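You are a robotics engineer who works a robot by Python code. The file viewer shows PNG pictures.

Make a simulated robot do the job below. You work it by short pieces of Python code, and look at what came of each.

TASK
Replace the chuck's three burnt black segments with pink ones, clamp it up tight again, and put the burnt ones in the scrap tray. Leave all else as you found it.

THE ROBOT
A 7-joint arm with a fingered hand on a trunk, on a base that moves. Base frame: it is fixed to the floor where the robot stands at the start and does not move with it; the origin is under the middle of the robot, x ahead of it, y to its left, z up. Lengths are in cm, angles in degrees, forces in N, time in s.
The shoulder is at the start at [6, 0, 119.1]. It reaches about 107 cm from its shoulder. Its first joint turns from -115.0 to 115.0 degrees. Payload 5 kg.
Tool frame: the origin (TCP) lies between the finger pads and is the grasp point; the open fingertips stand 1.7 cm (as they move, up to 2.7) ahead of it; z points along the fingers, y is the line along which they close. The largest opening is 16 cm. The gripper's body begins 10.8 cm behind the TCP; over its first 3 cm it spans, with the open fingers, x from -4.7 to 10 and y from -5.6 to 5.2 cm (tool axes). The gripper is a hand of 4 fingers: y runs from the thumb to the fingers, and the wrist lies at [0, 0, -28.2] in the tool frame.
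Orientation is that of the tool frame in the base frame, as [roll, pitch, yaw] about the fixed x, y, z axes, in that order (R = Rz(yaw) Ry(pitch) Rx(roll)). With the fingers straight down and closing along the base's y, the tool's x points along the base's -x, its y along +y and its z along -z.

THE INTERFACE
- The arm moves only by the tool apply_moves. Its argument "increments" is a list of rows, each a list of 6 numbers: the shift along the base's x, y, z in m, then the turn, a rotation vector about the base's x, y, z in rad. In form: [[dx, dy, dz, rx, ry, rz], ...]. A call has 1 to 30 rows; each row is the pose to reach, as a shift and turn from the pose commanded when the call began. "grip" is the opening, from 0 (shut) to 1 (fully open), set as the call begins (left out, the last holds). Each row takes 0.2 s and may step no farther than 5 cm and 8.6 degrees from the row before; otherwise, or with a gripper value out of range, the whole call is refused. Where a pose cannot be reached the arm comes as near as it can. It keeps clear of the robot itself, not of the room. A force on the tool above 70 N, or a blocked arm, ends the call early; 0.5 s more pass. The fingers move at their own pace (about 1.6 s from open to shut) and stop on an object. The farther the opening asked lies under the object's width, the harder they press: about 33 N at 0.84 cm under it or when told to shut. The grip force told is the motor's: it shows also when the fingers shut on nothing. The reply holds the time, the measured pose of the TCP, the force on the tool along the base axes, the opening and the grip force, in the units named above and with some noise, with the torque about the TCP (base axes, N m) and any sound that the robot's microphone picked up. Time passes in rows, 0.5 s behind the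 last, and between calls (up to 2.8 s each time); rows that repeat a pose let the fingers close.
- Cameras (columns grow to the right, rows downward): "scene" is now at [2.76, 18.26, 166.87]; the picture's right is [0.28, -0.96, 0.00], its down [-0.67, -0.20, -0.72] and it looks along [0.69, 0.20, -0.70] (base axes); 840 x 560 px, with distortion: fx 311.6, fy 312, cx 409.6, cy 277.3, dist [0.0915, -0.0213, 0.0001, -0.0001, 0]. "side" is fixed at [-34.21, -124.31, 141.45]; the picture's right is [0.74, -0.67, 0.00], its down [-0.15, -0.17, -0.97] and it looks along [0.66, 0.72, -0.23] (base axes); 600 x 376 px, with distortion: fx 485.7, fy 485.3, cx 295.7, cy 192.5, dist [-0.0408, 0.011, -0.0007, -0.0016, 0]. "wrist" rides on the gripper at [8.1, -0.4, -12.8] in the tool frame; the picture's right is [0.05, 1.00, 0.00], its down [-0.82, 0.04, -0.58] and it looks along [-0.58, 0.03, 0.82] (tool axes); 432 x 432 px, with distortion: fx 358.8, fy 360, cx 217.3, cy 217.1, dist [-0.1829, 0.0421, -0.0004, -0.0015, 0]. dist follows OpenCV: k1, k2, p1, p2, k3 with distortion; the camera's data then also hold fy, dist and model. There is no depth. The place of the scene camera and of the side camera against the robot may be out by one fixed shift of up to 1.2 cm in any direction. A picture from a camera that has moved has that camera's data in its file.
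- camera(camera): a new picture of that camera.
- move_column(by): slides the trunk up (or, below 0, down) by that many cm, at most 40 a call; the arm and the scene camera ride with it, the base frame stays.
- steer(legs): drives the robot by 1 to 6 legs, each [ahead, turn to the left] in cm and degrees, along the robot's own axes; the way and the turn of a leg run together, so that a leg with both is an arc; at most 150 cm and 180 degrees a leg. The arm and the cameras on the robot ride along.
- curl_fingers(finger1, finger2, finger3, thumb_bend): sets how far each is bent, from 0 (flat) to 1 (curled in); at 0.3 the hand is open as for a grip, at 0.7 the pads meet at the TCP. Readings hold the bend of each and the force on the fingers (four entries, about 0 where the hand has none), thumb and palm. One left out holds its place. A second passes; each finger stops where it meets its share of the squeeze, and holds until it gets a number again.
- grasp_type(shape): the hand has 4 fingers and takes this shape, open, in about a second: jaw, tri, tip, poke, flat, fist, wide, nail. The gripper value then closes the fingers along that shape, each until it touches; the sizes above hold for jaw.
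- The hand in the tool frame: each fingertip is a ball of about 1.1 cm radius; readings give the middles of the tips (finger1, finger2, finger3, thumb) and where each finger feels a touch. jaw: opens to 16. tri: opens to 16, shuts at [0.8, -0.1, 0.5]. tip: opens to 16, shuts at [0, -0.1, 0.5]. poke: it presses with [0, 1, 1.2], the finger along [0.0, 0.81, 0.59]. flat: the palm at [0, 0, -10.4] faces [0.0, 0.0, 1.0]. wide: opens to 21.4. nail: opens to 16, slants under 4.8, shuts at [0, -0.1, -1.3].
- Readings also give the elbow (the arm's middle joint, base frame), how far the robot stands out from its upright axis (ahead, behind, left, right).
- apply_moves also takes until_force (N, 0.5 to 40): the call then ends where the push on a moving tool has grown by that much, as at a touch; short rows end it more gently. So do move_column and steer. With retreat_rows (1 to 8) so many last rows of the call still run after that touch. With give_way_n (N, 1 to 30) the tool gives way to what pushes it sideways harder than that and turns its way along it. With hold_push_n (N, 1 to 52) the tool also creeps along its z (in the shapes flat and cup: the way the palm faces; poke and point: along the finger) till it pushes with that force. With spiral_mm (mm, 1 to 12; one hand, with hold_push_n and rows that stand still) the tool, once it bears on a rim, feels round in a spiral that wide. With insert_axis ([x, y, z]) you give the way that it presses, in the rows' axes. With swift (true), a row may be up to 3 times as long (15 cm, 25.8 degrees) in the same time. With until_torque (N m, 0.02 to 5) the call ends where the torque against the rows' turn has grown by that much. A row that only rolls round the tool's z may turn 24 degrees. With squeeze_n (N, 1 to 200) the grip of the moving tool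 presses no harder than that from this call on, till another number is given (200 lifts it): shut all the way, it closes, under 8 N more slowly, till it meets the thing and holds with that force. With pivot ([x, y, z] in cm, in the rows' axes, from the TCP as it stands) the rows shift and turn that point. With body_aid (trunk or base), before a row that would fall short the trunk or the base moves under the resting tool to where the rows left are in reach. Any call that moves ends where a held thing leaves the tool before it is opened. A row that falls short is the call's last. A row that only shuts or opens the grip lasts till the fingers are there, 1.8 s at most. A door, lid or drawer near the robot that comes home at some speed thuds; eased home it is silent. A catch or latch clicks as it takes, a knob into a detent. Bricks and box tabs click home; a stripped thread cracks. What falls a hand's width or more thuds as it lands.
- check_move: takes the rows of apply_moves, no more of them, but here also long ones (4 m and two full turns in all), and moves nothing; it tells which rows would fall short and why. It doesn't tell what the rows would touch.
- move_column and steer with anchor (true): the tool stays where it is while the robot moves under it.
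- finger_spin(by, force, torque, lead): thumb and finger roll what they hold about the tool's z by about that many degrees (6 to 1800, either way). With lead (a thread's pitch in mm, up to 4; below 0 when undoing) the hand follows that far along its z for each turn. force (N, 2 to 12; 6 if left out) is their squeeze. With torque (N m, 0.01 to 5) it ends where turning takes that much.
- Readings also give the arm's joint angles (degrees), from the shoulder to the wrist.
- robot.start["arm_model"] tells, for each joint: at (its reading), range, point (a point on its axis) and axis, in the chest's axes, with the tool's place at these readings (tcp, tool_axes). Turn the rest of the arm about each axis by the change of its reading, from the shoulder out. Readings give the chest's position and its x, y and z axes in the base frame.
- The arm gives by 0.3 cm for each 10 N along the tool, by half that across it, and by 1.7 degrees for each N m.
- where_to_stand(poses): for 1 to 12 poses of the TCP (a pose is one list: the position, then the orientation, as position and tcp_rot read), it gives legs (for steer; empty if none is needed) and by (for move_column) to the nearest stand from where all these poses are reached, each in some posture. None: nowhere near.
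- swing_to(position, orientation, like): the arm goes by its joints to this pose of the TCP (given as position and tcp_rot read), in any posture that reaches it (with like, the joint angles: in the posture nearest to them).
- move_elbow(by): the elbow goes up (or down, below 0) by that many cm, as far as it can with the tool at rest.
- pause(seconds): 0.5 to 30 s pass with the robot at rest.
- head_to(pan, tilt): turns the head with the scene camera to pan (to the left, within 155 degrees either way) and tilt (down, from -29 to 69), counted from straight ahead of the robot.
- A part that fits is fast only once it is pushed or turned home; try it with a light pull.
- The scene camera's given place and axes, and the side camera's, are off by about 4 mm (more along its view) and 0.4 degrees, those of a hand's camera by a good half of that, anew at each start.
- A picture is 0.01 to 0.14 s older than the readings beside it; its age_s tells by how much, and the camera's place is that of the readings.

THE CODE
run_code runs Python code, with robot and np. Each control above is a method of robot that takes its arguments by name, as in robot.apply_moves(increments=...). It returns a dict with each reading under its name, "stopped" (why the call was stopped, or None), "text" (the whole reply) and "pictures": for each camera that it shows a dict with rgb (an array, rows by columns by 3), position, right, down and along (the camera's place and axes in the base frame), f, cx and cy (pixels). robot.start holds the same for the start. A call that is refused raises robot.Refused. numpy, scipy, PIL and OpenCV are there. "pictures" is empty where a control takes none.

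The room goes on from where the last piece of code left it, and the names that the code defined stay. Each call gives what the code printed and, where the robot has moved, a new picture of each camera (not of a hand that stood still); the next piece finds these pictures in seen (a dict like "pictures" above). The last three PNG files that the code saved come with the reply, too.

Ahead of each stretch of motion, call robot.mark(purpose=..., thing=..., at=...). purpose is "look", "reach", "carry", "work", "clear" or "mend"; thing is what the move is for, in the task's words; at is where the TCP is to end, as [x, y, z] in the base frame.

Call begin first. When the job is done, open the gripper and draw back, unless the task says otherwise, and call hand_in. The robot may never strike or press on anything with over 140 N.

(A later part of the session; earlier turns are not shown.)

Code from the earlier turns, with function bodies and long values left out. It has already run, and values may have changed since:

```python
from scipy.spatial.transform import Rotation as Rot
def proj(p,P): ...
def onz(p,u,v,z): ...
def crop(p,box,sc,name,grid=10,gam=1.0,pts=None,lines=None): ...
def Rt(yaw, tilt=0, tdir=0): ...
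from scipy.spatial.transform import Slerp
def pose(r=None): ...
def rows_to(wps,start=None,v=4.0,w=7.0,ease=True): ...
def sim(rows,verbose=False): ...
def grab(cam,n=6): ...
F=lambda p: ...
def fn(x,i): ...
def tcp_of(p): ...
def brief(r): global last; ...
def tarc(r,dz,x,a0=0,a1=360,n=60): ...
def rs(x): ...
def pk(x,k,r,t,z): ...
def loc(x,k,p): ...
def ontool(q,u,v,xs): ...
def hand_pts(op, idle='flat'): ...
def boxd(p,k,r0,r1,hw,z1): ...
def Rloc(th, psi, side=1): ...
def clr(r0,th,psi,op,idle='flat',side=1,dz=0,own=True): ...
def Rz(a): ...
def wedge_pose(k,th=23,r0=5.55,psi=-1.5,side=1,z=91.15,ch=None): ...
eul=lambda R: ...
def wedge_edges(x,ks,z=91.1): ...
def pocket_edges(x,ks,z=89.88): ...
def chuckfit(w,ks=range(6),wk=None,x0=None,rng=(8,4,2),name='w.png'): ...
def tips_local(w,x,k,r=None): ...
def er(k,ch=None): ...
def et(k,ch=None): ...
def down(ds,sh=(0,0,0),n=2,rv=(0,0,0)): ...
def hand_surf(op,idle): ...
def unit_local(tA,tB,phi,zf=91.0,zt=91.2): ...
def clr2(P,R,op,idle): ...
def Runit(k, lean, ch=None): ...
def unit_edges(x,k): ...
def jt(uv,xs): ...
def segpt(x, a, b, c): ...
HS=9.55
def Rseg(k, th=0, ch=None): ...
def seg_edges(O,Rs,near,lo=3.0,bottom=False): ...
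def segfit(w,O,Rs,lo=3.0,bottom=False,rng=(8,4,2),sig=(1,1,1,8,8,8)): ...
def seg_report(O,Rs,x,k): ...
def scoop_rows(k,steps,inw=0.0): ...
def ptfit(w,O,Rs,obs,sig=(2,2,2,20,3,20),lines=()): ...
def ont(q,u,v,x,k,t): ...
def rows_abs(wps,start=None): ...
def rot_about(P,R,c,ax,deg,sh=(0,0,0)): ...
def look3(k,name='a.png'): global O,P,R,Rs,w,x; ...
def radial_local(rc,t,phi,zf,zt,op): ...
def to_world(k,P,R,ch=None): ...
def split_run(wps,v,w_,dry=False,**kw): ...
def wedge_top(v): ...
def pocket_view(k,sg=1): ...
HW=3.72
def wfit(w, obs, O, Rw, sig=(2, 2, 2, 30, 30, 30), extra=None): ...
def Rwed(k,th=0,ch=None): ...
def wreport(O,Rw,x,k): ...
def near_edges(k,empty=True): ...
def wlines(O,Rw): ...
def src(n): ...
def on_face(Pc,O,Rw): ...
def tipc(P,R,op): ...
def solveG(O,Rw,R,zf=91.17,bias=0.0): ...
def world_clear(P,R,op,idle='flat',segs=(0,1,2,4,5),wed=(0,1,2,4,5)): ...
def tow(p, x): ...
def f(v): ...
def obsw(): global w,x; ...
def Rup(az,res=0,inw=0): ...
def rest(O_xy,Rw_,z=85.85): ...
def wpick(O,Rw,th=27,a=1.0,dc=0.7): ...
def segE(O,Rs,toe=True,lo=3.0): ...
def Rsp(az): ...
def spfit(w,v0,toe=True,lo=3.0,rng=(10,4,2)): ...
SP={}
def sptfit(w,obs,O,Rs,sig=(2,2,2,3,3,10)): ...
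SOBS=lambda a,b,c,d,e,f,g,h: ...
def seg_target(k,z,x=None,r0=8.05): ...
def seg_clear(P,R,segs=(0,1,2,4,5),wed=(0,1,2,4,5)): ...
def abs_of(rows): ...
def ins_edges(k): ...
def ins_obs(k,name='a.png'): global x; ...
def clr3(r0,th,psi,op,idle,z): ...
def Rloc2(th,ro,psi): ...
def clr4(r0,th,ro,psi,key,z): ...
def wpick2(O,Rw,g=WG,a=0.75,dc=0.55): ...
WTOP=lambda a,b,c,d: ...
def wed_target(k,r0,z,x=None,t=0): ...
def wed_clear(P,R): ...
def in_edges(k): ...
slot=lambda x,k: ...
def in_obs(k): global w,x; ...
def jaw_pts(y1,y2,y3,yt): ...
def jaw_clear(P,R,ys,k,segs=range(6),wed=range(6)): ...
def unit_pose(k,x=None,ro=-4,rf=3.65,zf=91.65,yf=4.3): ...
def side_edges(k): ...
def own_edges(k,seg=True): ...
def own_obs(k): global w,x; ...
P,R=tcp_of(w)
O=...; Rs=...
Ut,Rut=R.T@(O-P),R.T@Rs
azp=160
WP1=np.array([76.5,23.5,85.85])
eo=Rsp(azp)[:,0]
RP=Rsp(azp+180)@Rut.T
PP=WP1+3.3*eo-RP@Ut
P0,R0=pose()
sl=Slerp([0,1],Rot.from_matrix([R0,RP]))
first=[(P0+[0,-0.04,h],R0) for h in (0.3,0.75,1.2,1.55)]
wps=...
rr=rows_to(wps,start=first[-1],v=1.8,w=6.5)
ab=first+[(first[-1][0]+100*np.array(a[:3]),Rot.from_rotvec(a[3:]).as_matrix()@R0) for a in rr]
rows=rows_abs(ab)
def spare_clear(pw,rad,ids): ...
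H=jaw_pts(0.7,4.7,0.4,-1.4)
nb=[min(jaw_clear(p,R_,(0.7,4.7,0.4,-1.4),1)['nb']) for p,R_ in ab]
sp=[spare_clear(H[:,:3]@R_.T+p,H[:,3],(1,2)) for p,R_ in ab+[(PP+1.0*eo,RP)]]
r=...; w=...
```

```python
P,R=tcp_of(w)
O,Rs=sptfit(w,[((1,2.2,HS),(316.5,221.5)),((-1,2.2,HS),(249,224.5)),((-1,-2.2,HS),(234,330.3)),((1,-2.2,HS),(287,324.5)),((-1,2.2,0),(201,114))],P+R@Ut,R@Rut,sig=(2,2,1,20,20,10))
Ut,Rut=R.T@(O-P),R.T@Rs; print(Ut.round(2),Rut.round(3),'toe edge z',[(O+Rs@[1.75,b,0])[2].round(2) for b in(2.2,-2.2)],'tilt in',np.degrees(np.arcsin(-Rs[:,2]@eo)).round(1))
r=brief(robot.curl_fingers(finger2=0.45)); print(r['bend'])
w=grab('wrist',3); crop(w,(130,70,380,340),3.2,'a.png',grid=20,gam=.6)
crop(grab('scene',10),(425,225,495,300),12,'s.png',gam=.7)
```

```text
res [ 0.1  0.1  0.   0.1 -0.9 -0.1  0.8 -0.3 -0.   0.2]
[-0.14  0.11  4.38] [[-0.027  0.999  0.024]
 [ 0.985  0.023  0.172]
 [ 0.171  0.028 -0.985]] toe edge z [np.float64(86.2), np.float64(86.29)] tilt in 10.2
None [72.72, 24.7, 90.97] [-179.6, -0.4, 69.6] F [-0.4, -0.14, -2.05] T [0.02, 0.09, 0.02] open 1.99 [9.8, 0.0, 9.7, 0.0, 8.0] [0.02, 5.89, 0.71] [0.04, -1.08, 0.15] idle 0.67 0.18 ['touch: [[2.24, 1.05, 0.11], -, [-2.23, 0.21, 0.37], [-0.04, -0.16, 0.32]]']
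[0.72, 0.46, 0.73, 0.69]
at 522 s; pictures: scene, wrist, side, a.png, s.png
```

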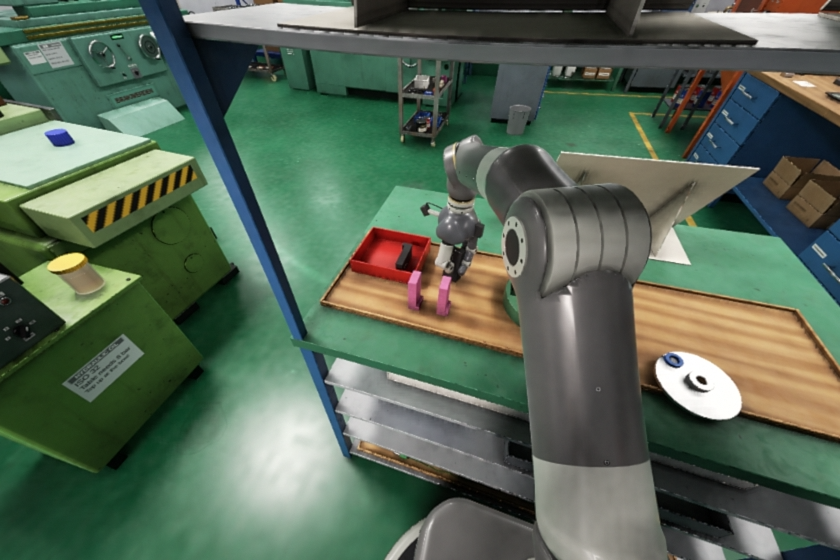

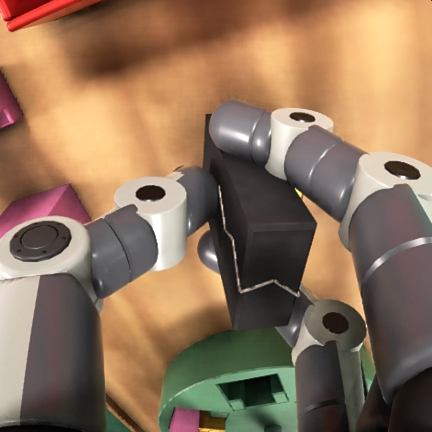

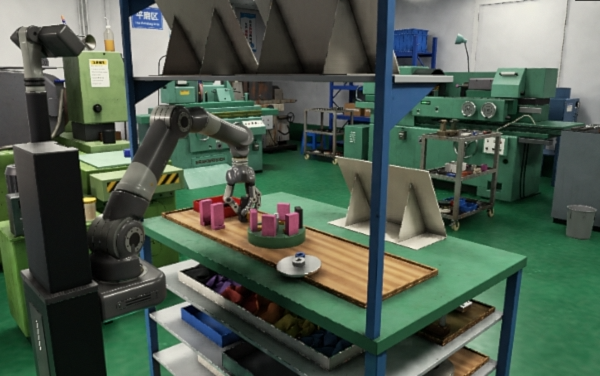

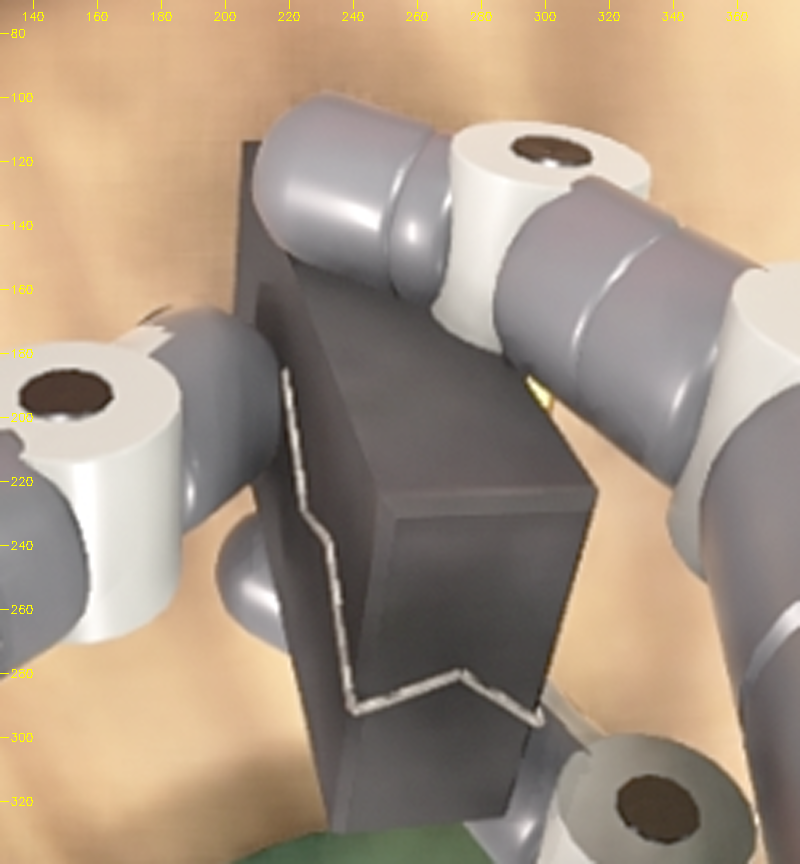

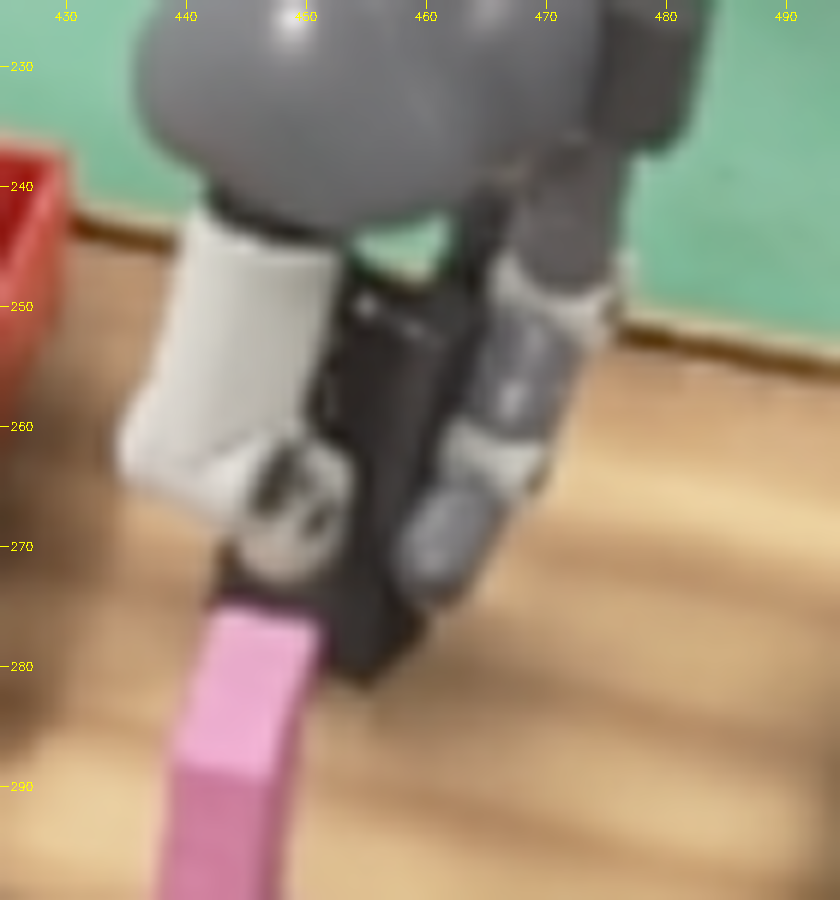

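```python
robot.mark(purpose='work',thing='left burnt segment, drawn out from under its wedge',at=[float(a) for a in pose()[0]+1.4*eo-[0,0,.3]])
P0,R0=pose()
rows=rows_abs([(P0+a*eo+[0,0,-b],R0) for a,b in((0.1,0.08),(0.28,0.2),(0.5,0.3),(0.75,0.33),(1.0,0.33),(1.25,0.32),(1.4,0.25),(1.45,-0.1),(1.45,-0.3))])
r=brief(robot.apply_moves(increments=rows,until_force=8)); print(r['bend'])
w=grab('wrist',3); crop(w,(130,70,380,340),3.2,'a.png',grid=20,gam=.6)
crop(grab('side',10),(205,160,275,230),12,'s.png',gam=.7)
```

```text
None [71.4, 25.38, 91.2] [-179.3, -0.2, 69.5] F [-0.4, 0.0, -1.4] T [0.03, 0.0, -0.02] open 1.88 [9.8, 0.0, 9.8, 0.0, 6.7] [-0.06, 6.04, 0.73] [-0.01, -0.85, 0.06] idle 0.67 0.18 ['touch: [[2.14, 0.72, 0.27], -, [-2.25, 2.22, -1.15], [0.02, 0.05, 0.17]]']
[0.72, 0.45, 0.73, 0.69]
at 524 s; pictures: scene, wrist, side, a.png, s.png
```

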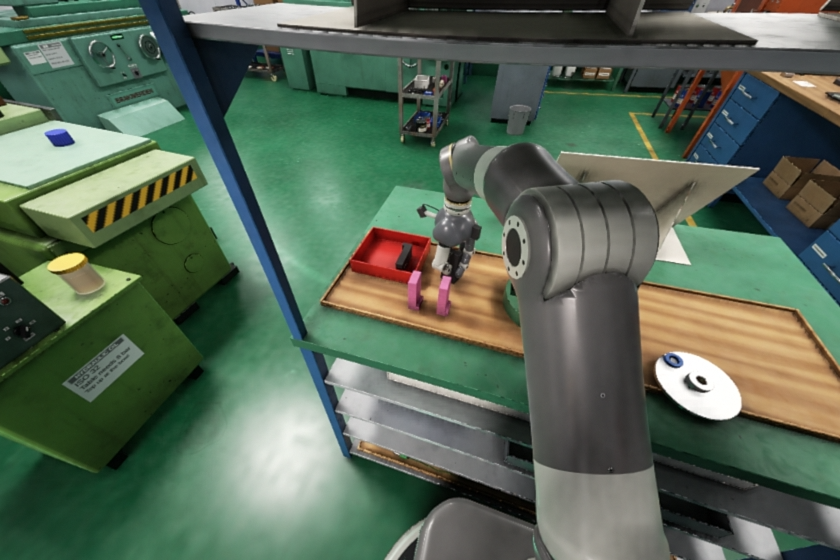

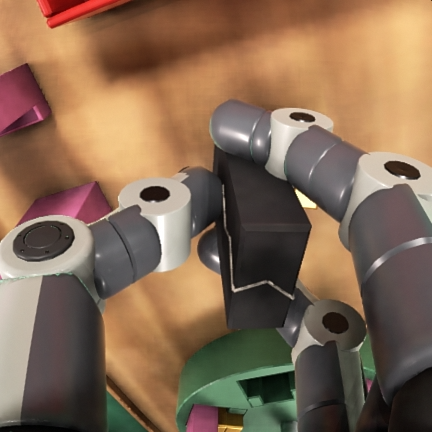

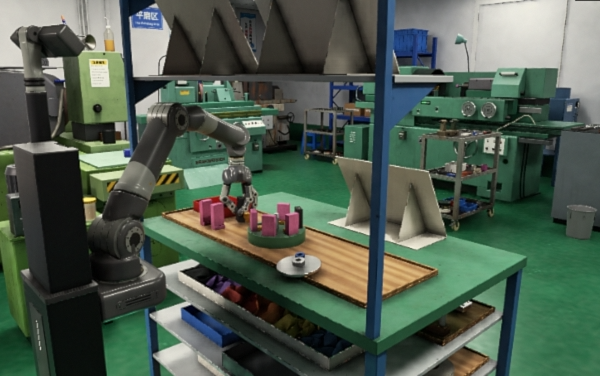

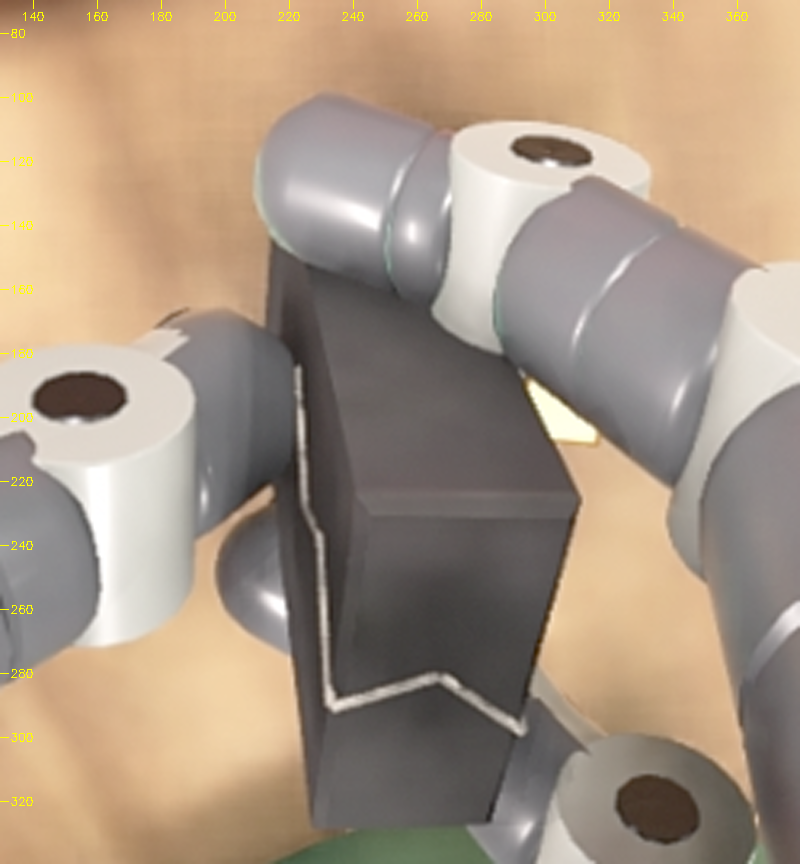

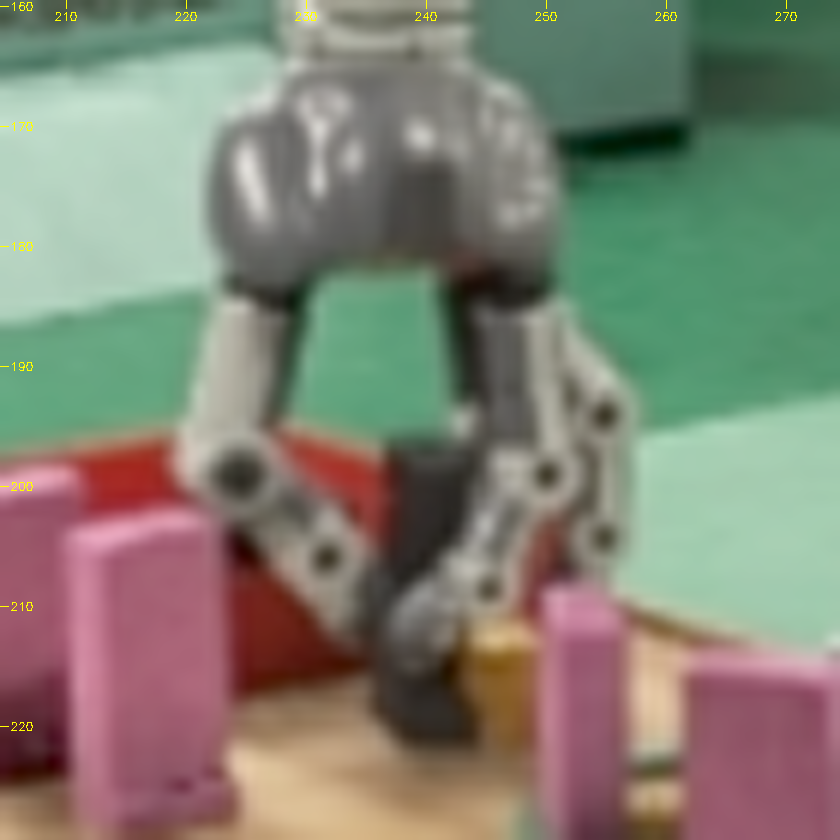

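```python
P,R=tcp_of(w); q=F(w)
O,Rs=ptfit(w,P+R@Ut,R@Rut,[((1,2.2,HS),(311.3,224)),((-1,2.2,HS),(240.3,224.5)),((-1,-2.2,HS),(227.3,328.5)),((1,-2.2,HS),(283.3,327))],sig=(2,2,.3,1,20,5),lines=[((-1,-2.2,0),(-1,-2.2,3),(214,150)),((-1,-2.2,0),(-1,-2.2,3),(212.7,166)),((-1,2.2,0),(-1,2.2,3),(226.5,155))])
Ut,Rut=R.T@(O-P),R.T@Rs; print(Ut.round(2),Rut.round(3),'toe edge z',[(O+Rs@[1.75,b,0])[2].round(2) for b in(2.2,-2.2)],'tilt in',np.degrees(np.arcsin(-Rs[:,2]@eo)).round(1))
c=onz(q,316.3,208,85.85+HW); print('wedge corner',c.round(2),'in tool',(R.T@(c-P)).round(2),'toe tip beyond the nose',((O+Rs@[1.75,0,1.4]-c)@eo-2.27).round(2))
qs=F(grab('side',10)); sd=grab('side',16)
Ow=c-[0,0,HW]-1.2*Rsp(azp)[:,1]
crop(sd,(228,200,258,228),30,'s.png',grid=5,gam=.6,lines=[proj(F(sd),np.array(l)) for l in wlines(Ow,Rsp(azp))[:2]]+[proj(F(sd),np.array([O+Rs@[a,-2.2,c_] for a,c_ in((-1,4),(-1,0),(1.75,0),(1.75,1.4),(1,1.4),(1,4))]))])
crop(sd,(228,200,258,228),30,'s2.png',grid=5,gam=.6)
```

```text
res [-0.6  0.9 -0.7 -0.9  0.2 -0.3  0.8  0.4 -1.8  0.9  1.3]
[-0.08  1.11  4.46] [[-0.009  1.     0.018]
 [ 0.999  0.008  0.045]
 [ 0.045  0.019 -0.999]] toe edge z [np.float64(86.57), np.float64(86.66)] tilt in 3.2
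wedge corner [75.35 22.3  89.57] in tool [-1.38  5.02  1.56] toe tip beyond the nose -0.17
at 524 s; pictures: s.png, s2.png
```

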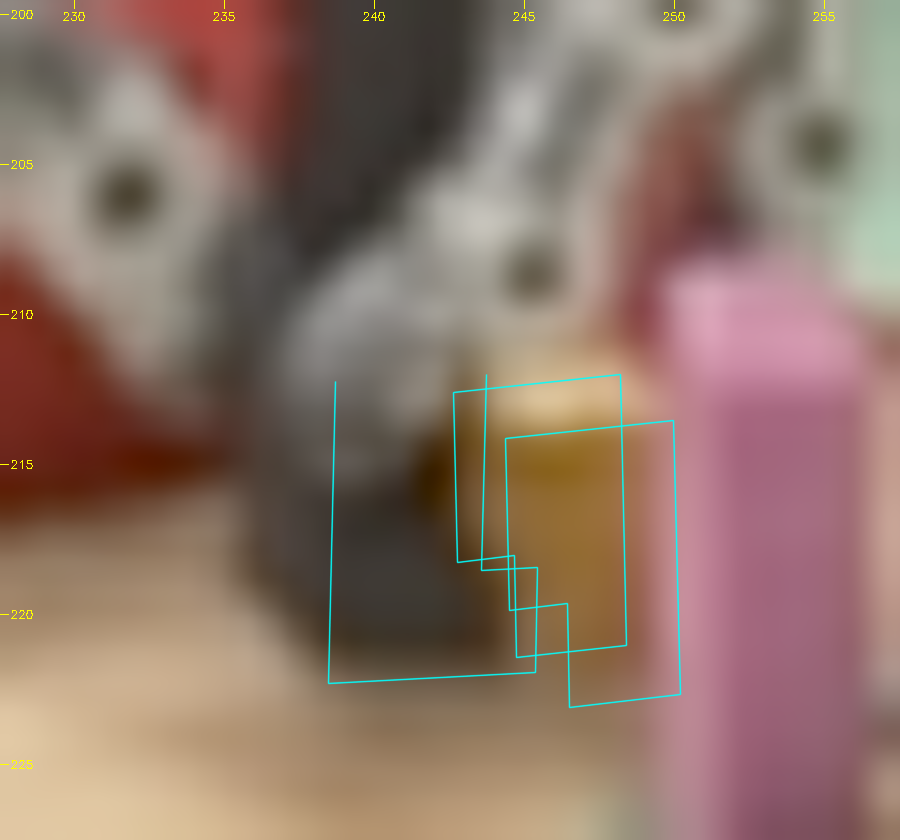

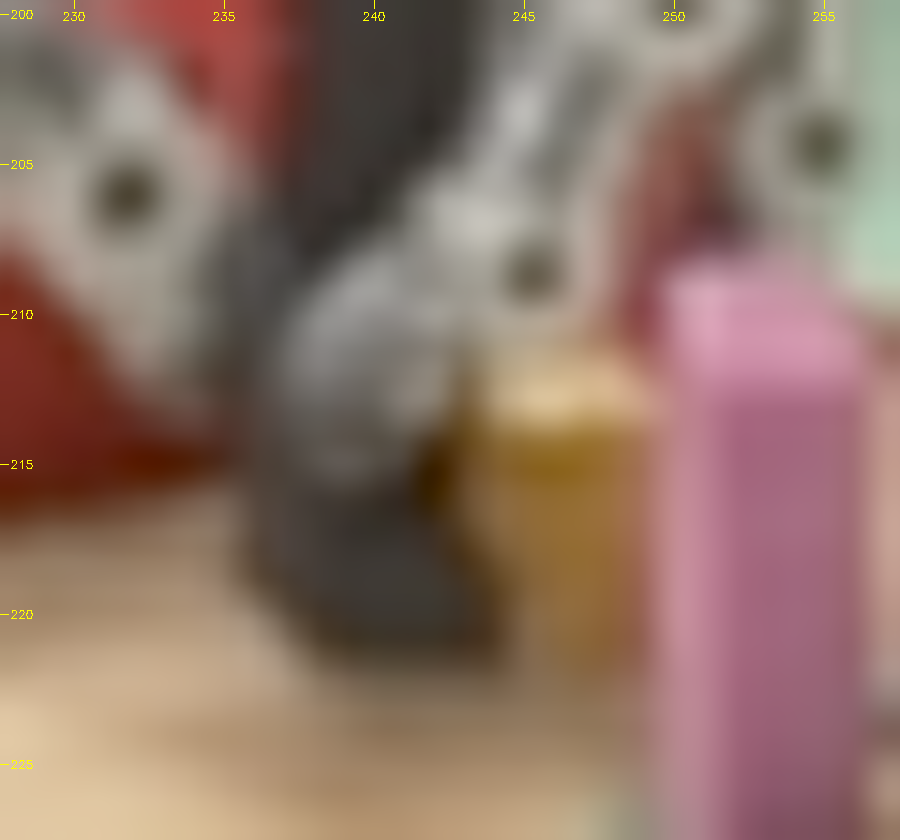

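```python
r=brief(robot.curl_fingers(finger2=0.4)); print(r['bend'])
P0,R0=pose()
rows=rows_abs([(P0+0.55*s_*eo+[0,0,-0.2*s_],Rot.from_rotvec(R0[:,0]*np.radians(3.5*s_)).as_matrix()@R0) for s_ in (0.1,0.25,0.45,0.65,0.85,1.0)])
r=brief(robot.apply_moves(increments=rows,until_force=6)); print(r['bend'])
w=grab('wrist',3); crop(w,(130,70,380,340),3.2,'a.png',grid=20,gam=.6)
sd=grab('side',16); crop(sd,(222,194,258,228),25,'s2.png',grid=5,gam=.6)
```

```text
None [71.41, 25.38, 91.18] [-179.2, -0.2, 69.6] F [-0.37, 0.15, -1.99] T [0.02, 0.0, 0.01] open 1.88 [9.8, 0.1, 9.8, 0.0, 6.6] [0.03, 7.15, 0.65] [-0.01, -0.85, 0.06] idle 0.67 0.22 ['touch: [[2.17, 0.62, 0.29], -, [-2.18, 2.21, -1.18], [-0.06, 0.12, 0.25]]']
[0.72, 0.4, 0.73, 0.69]
None [70.9, 25.54, 90.98] [-176.2, -0.2, 69.5] F [-0.4, 0.6, -2.2] T [0.04, 0.01, 0.0] open 1.88 [9.9, 0.0, 9.9, 0.1, 6.3] [0.03, 7.15, 0.65] [-0.01, -0.85, 0.06] idle 0.67 0.22 ['touch: [[2.18, 0.63, 0.29], -, [-2.25, 2.16, -1.2], [-0.03, 0.07, 0.18]]']
[0.72, 0.4, 0.73, 0.7]
at 526 s; pictures: scene, wrist, side, a.png, s2.png
```

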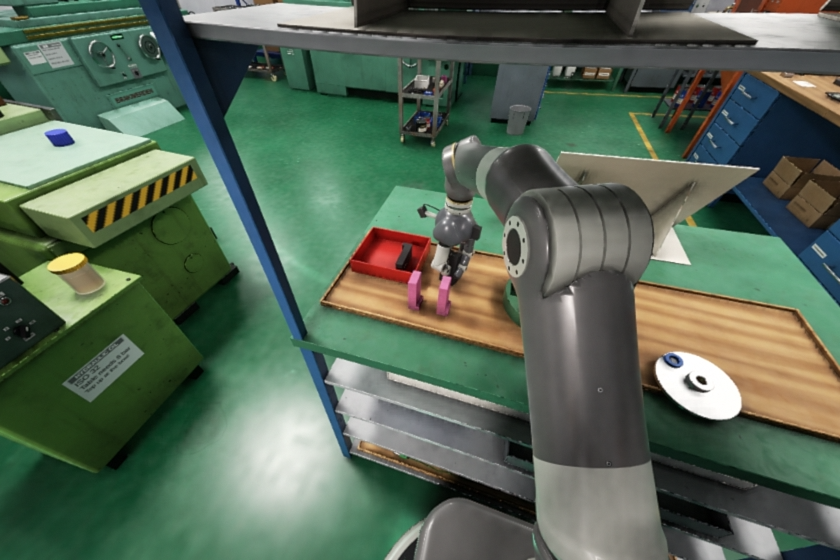

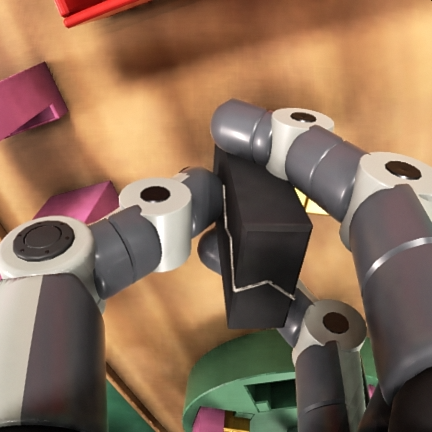

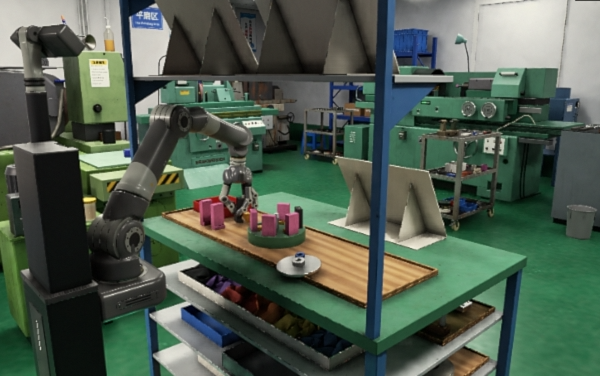

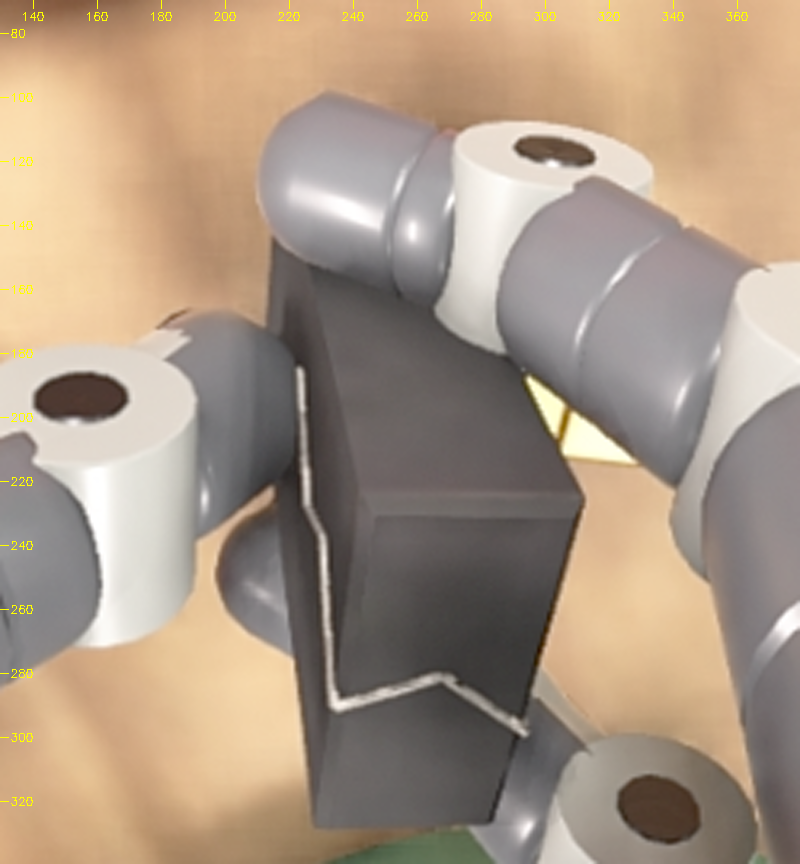

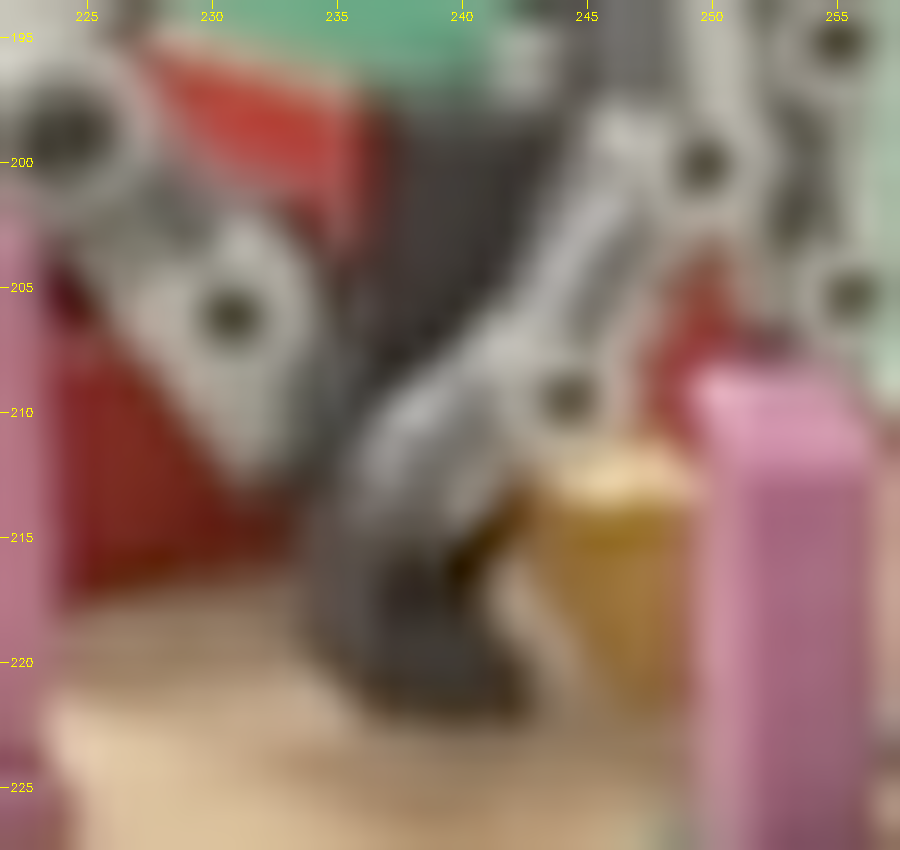

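```python
PT=np.array([78.2,45.0,91.15]); RT=Rt(180,36,0)
robot.mark(purpose='carry',thing='left burnt segment to the scrap tray',at=[float(a) for a in PT])
r=brief(robot.apply_moves(increments=down([-0.3,-1.0,-2.0,-3.0])))
P0,R0=pose()
wps=[(P0+[0.3,1,2.6],Rt(75)),(np.array([74.5,36,97.6]),Rt(135,10,0)),(np.array([77.6,44,97]),Rt(174,28,0)),(PT+[0,0,3.6],RT),(PT+[0,0,1.2],RT)]
rows=rows_to(wps,v=2.2,w=7.5); sim(rows); ab=abs_of(rows)
g=np.array([[a,b,0] for a in(-1,1.75) for b in(2.2,-2.2)])
print([(round(float((p+(Ut+g@Rut.T)@R_.T)[:,2].min()),1),round(float(p[1]),1)) for p,R_ in ab])
H=jaw_pts(0.7,2.9,0.3,-1.0); print(min(spare_clear(H[:,:3]@R_.T+p,H[:,3],(1,2)) for p,R_ in ab))
r=brief(robot.apply_moves(increments=rows,grip=0.0,squeeze_n=16)); print(r['bend'],r['joint angles'])
w=grab('wrist',3); crop(w,(0,0,432,432),2,'a.png',grid=20,gam=.7)
crop(grab('scene',8),(340,190,450,300),8,'s.png',gam=.7)
```

```text
None [70.86, 25.49, 94.04] [-176.3, -0.2, 69.5] F [0.3, -0.2, -1.8] T [0.02, 0.05, -0.01] open 1.88 [9.8, 0.0, 9.9, 0.1, 6.3] [0.03, 7.15, 0.65] [-0.01, -0.85, 0.06] idle 0.67 0.22 ['touch: [[2.2, 0.71, 0.31], -, [-2.22, 2.13, -1.15], [0.0, 0.11, 0.26]]']
n 20 end q [-39.  41.   7.  71. -55.  55. -39.] max err 0.0 min shelf gap 7.5
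[(90.0, 25.8), (91.6, 26.3), (92.2, 27.4), (92.3, 28.5), (92.5, 29.6), (92.6, 30.8), (92.6, 31.9), (92.7, 33.0), (92.8, 34.1), (92.9, 35.3), (92.9, 36.5), (92.7, 37.8), (92.6, 39.2), (92.4, 40.5), (92.3, 41.9), (92.1, 43.2), (91.4, 44.3), (89.7, 45.0), (88.2, 45.0), (87.4, 45.0)]
3.11
None [78.19, 45.1, 92.14] [-179.5, 35.9, -179.7] F [-0.2, -0.1, 0.0] T [-0.04, 0.01, 0.03] open 0.52 [10.3, 2.7, 9.5, 0.0, 10.1] [0.0, 2.9, 0.49] [0.0, -1.02, 0.2] idle 0.47 0.05 ['touch: [[2.29, 0.46, 0.36], [-0.01, 2.01, 0.52], [-2.18, 0.1, 0.37], [0.01, 0.01, 0.17]]']
[0.72, 0.61, 0.73, 0.7] [-39.0, 40.7, 6.8, 71.5, -54.8, 55.3, -39.2]
at 532 s; pictures: scene, wrist, side, a.png, s.png
```

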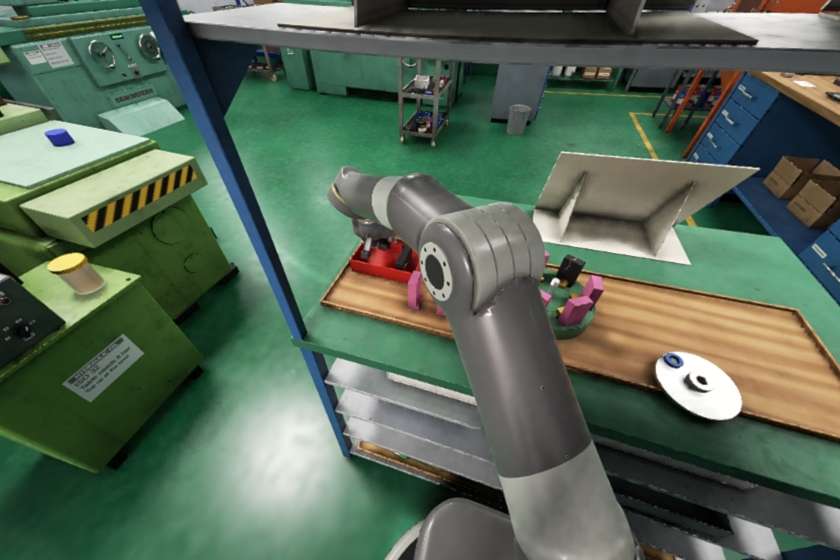

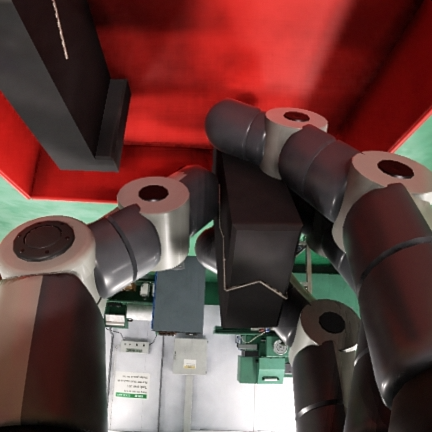

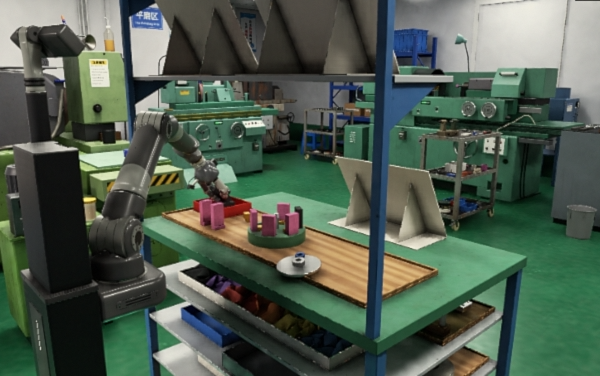

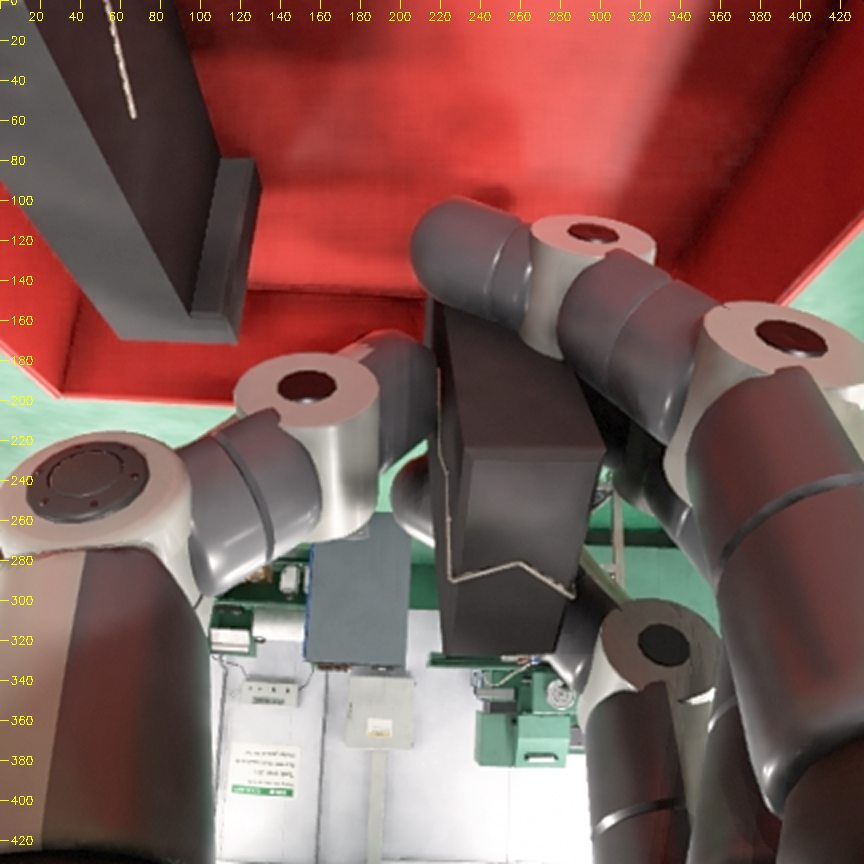

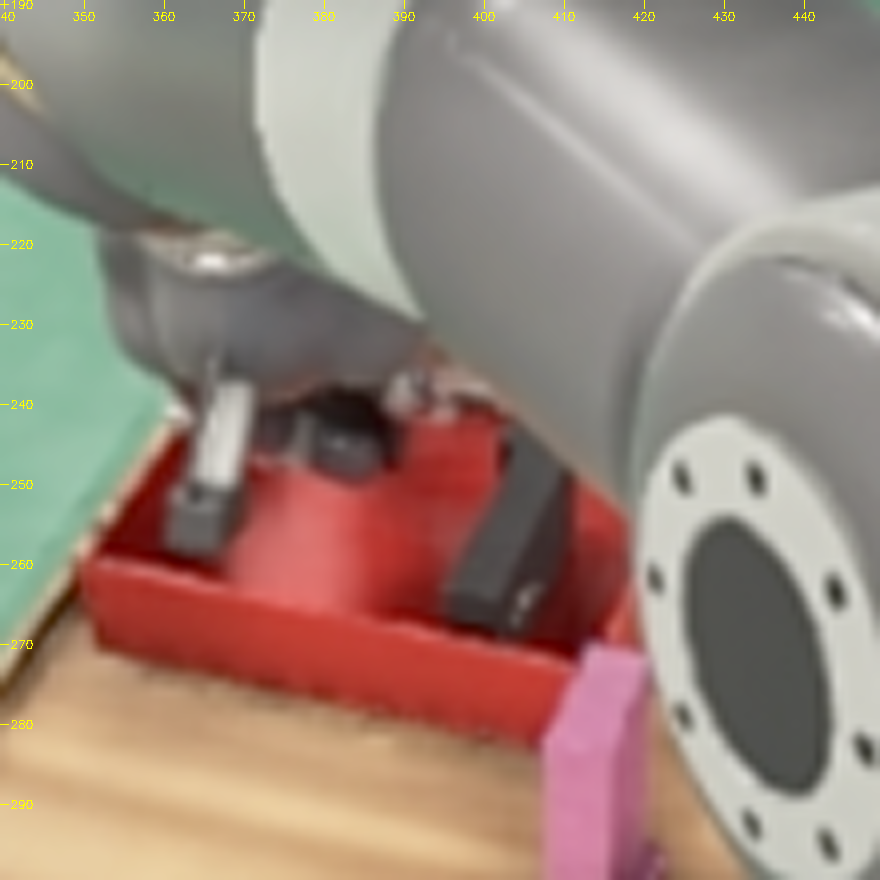

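```python
q=F(w); P,R=tcp_of(w)
print('far wall foot',onz(q,170,145,86.3).round(1),'side wall foot',onz(q,385,85,86.3).round(1),onz(q,345,132,86.3).round(1),'rims',onz(q,100,201,90.9).round(1),onz(q,410,130,90.9).round(1),'first',onz(q,118,171,90.7).round(1),onz(q,59,169,90.7).round(1))
print((P+(Ut+g@Rut.T)@R.T).round(1))
r=brief(robot.apply_moves(increments=down([0.2,0.45,0.7,0.9,1.1,1.3,1.5]),until_force=3.5))
```

```text
far wall foot [84.6 42.2 86.3] side wall foot [77.3 53.3 86.3] [81.8 52.9 86.3] rims [83.2 38.7 90.9] [74.4 52.1 90.9] first [79.6 40.5 90.7] [79.6 37.6 90.7]
[[79.2 45.3 87.5]
 [82.7 45.3 90.1]
 [79.2 48.  87.4]
 [82.8 48.  90. ]]
stopped in row 7: the force on the tool changed by as much as was asked; the commanded pose now lies on the row's line, as far along as the tool got [78.2, 45.04, 91.42] [-179.6, 36.0, -179.7] F [0.4, 0.2, 1.6] T [0.04, -0.03, -0.01] open 0.51 [9.6, 3.1, 10.2, 0.1, 10.8] [0.02, 2.79, 0.43] [0.0, -1.02, 0.2] idle 0.3 -0.06 ['touch: [[2.16, 0.44, 0.44], [-0.07, 2.0, 0.54], [-2.21, 1.99, -1.19], [0.0, 0.04, 0.15]]']
at 534 s; pictures: scene, wrist, side
```

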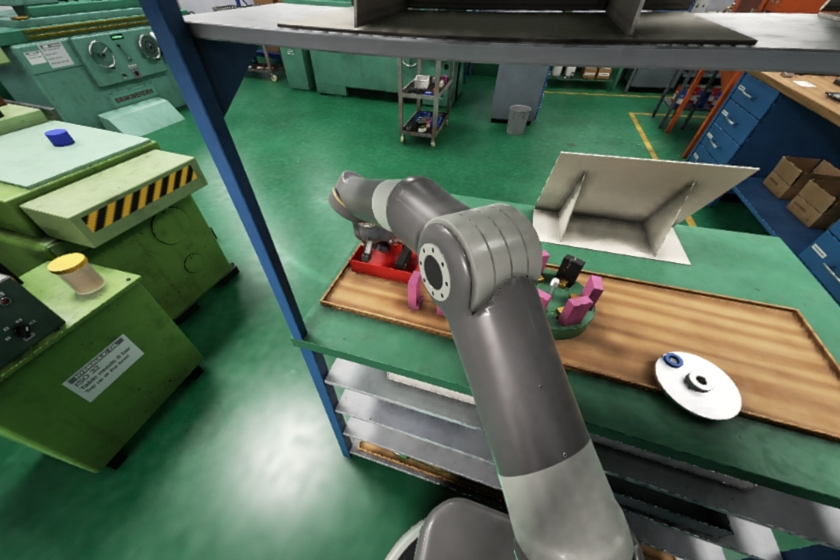

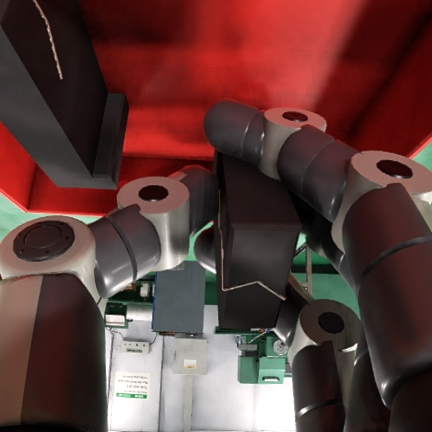

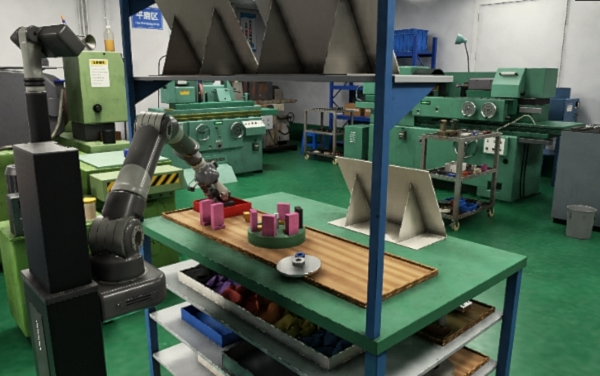

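```python
robot.mark(purpose='clear',thing='left burnt segment in the scrap tray',at=[78.2,45.4,98.0])
r=brief(robot.apply_moves(increments=down([0,0,0,0,0,-0.4,-1.4,-3,-4.8,-6.2],(0,0.4,0),2),grip=0.29)); print([l for l in r['text'].split('\n') if 'sound' in l or 'hear' in l])
w=grab('wrist',3); crop(grab('scene',8),(340,190,450,300),8,'s.png',gam=.7)
```

```text
None [78.25, 45.51, 97.45] [-179.5, 35.9, -179.7] F [-0.4, 0.3, -2.1] T [-0.08, 0.02, -0.04] open 5.04 [8.5, 5.9, 7.3, 0.0, 0.1] [0.06, 4.97, 0.75] [0.04, -3.46, 0.43] idle 3.13 3.31 ['touch: [[2.24, 3.51, 0.46], [0.0, 4.22, 0.59], [-2.23, 3.68, 0.25], -]']
[]
at 537 s; pictures: scene, wrist, side, s.png
```

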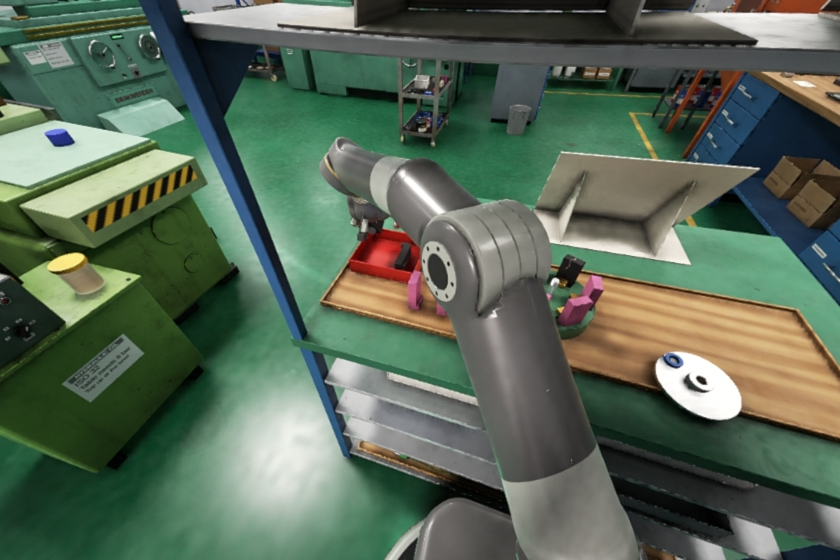

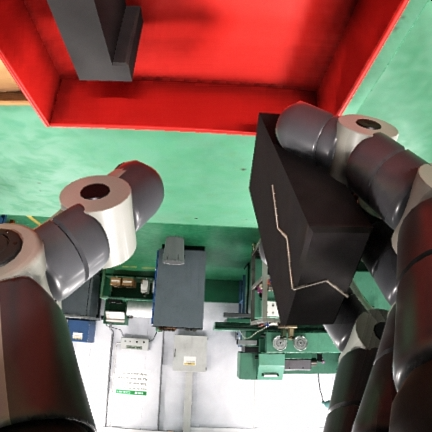

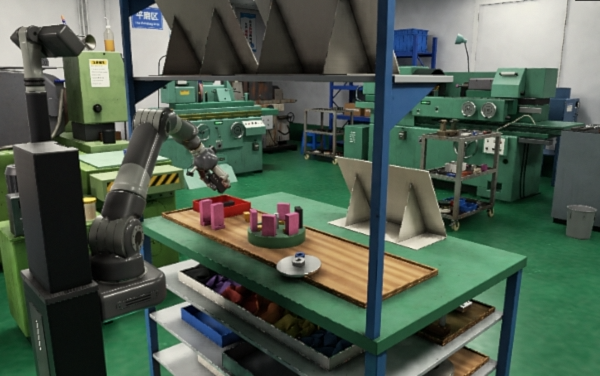

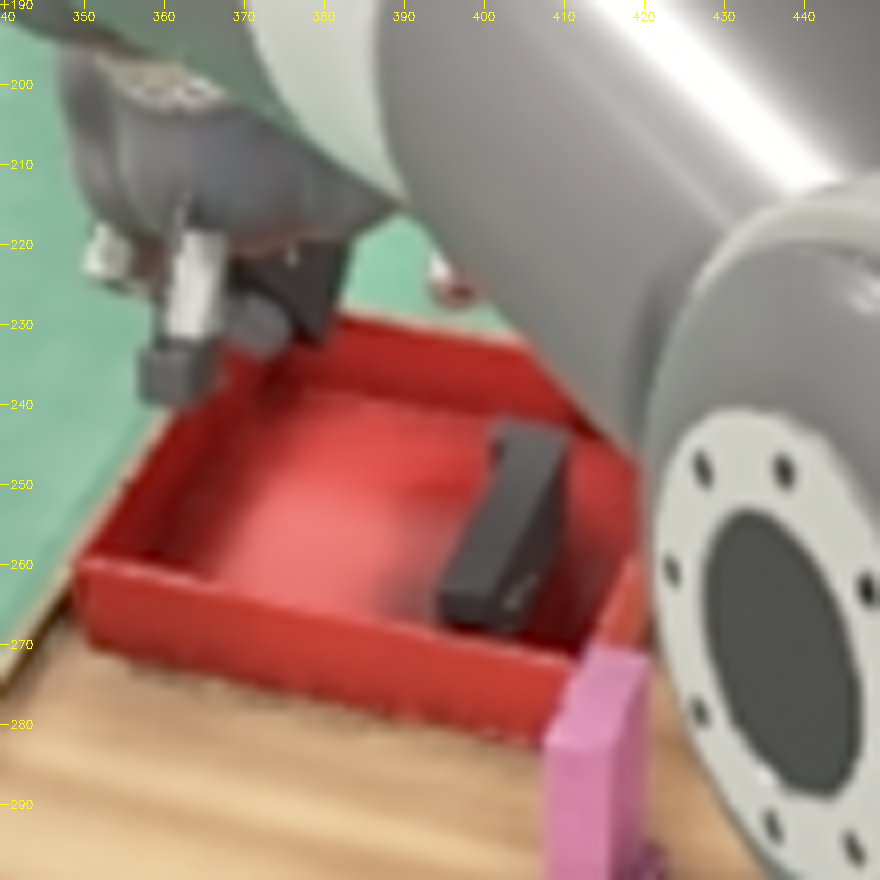

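```python
robot.mark(purpose='mend',thing='burnt segment stuck between the fingers, back into the tray',at=[78.2,45.0,91.4])
r=brief(robot.apply_moves(increments=down([0.4,1.5,3,4.4,5.3],(0,-0.45,0),3)))
r=brief(robot.apply_moves(increments=down([0.2,0.4,0.6,0.8,1.0,1.2,1.4]),until_force=3.5))
r=brief(robot.apply_moves(increments=down([0]*8),grip=0.26,squeeze_n=200)); print(r['bend'],r['finger_force'])
w=grab('wrist',3)
```

```text
None [78.23, 44.95, 92.2] [-179.3, 36.1, -179.6] F [-0.7, 0.4, -1.2] T [-0.13, 0.0, 0.0] open 5.27 [8.4, 6.6, 7.1, 0.0, 1.5] [-0.01, 5.19, 0.57] [0.04, -3.46, 0.43] idle 3.37 3.41 ['touch: [[2.2, 3.72, 0.3], [0.04, 4.37, 0.6], [-2.27, 3.79, 0.18], [0.73, -4.3, 1.52]]']
stopped in row 3: the force on the tool changed by as much as was asked; the commanded pose now lies on the row's line, as far along as the tool got [78.19, 44.92, 92.06] [-179.0, 35.9, -179.3] F [0.0, 0.2, -2.2] T [-0.07, 0.0, -0.01] open 5.37 [8.4, 6.0, 6.9, 0.1, 0.0] [-0.01, 5.19, 0.57] [0.01, -3.72, 0.41] idle 3.37 3.41 ['touch: [[2.23, 3.72, 0.27], [0.03, 4.36, 0.61], [-2.18, 3.89, 0.21], -]']
None [78.25, 44.95, 92.1] [-179.6, 35.8, -179.9] F [-0.07, 0.01, -0.81] T [0.0, -0.02, -0.02] open 4.19 [0.1, 0.0, 0.0, 0.0, 0.1] [-0.04, 3.09, 0.6] [0.04, -3.26, 0.35] idle 3.08 3.18 []
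[0.6, 0.6, 0.59, 0.6] 0.0
at 542 s; pictures: scene, wrist, side
```

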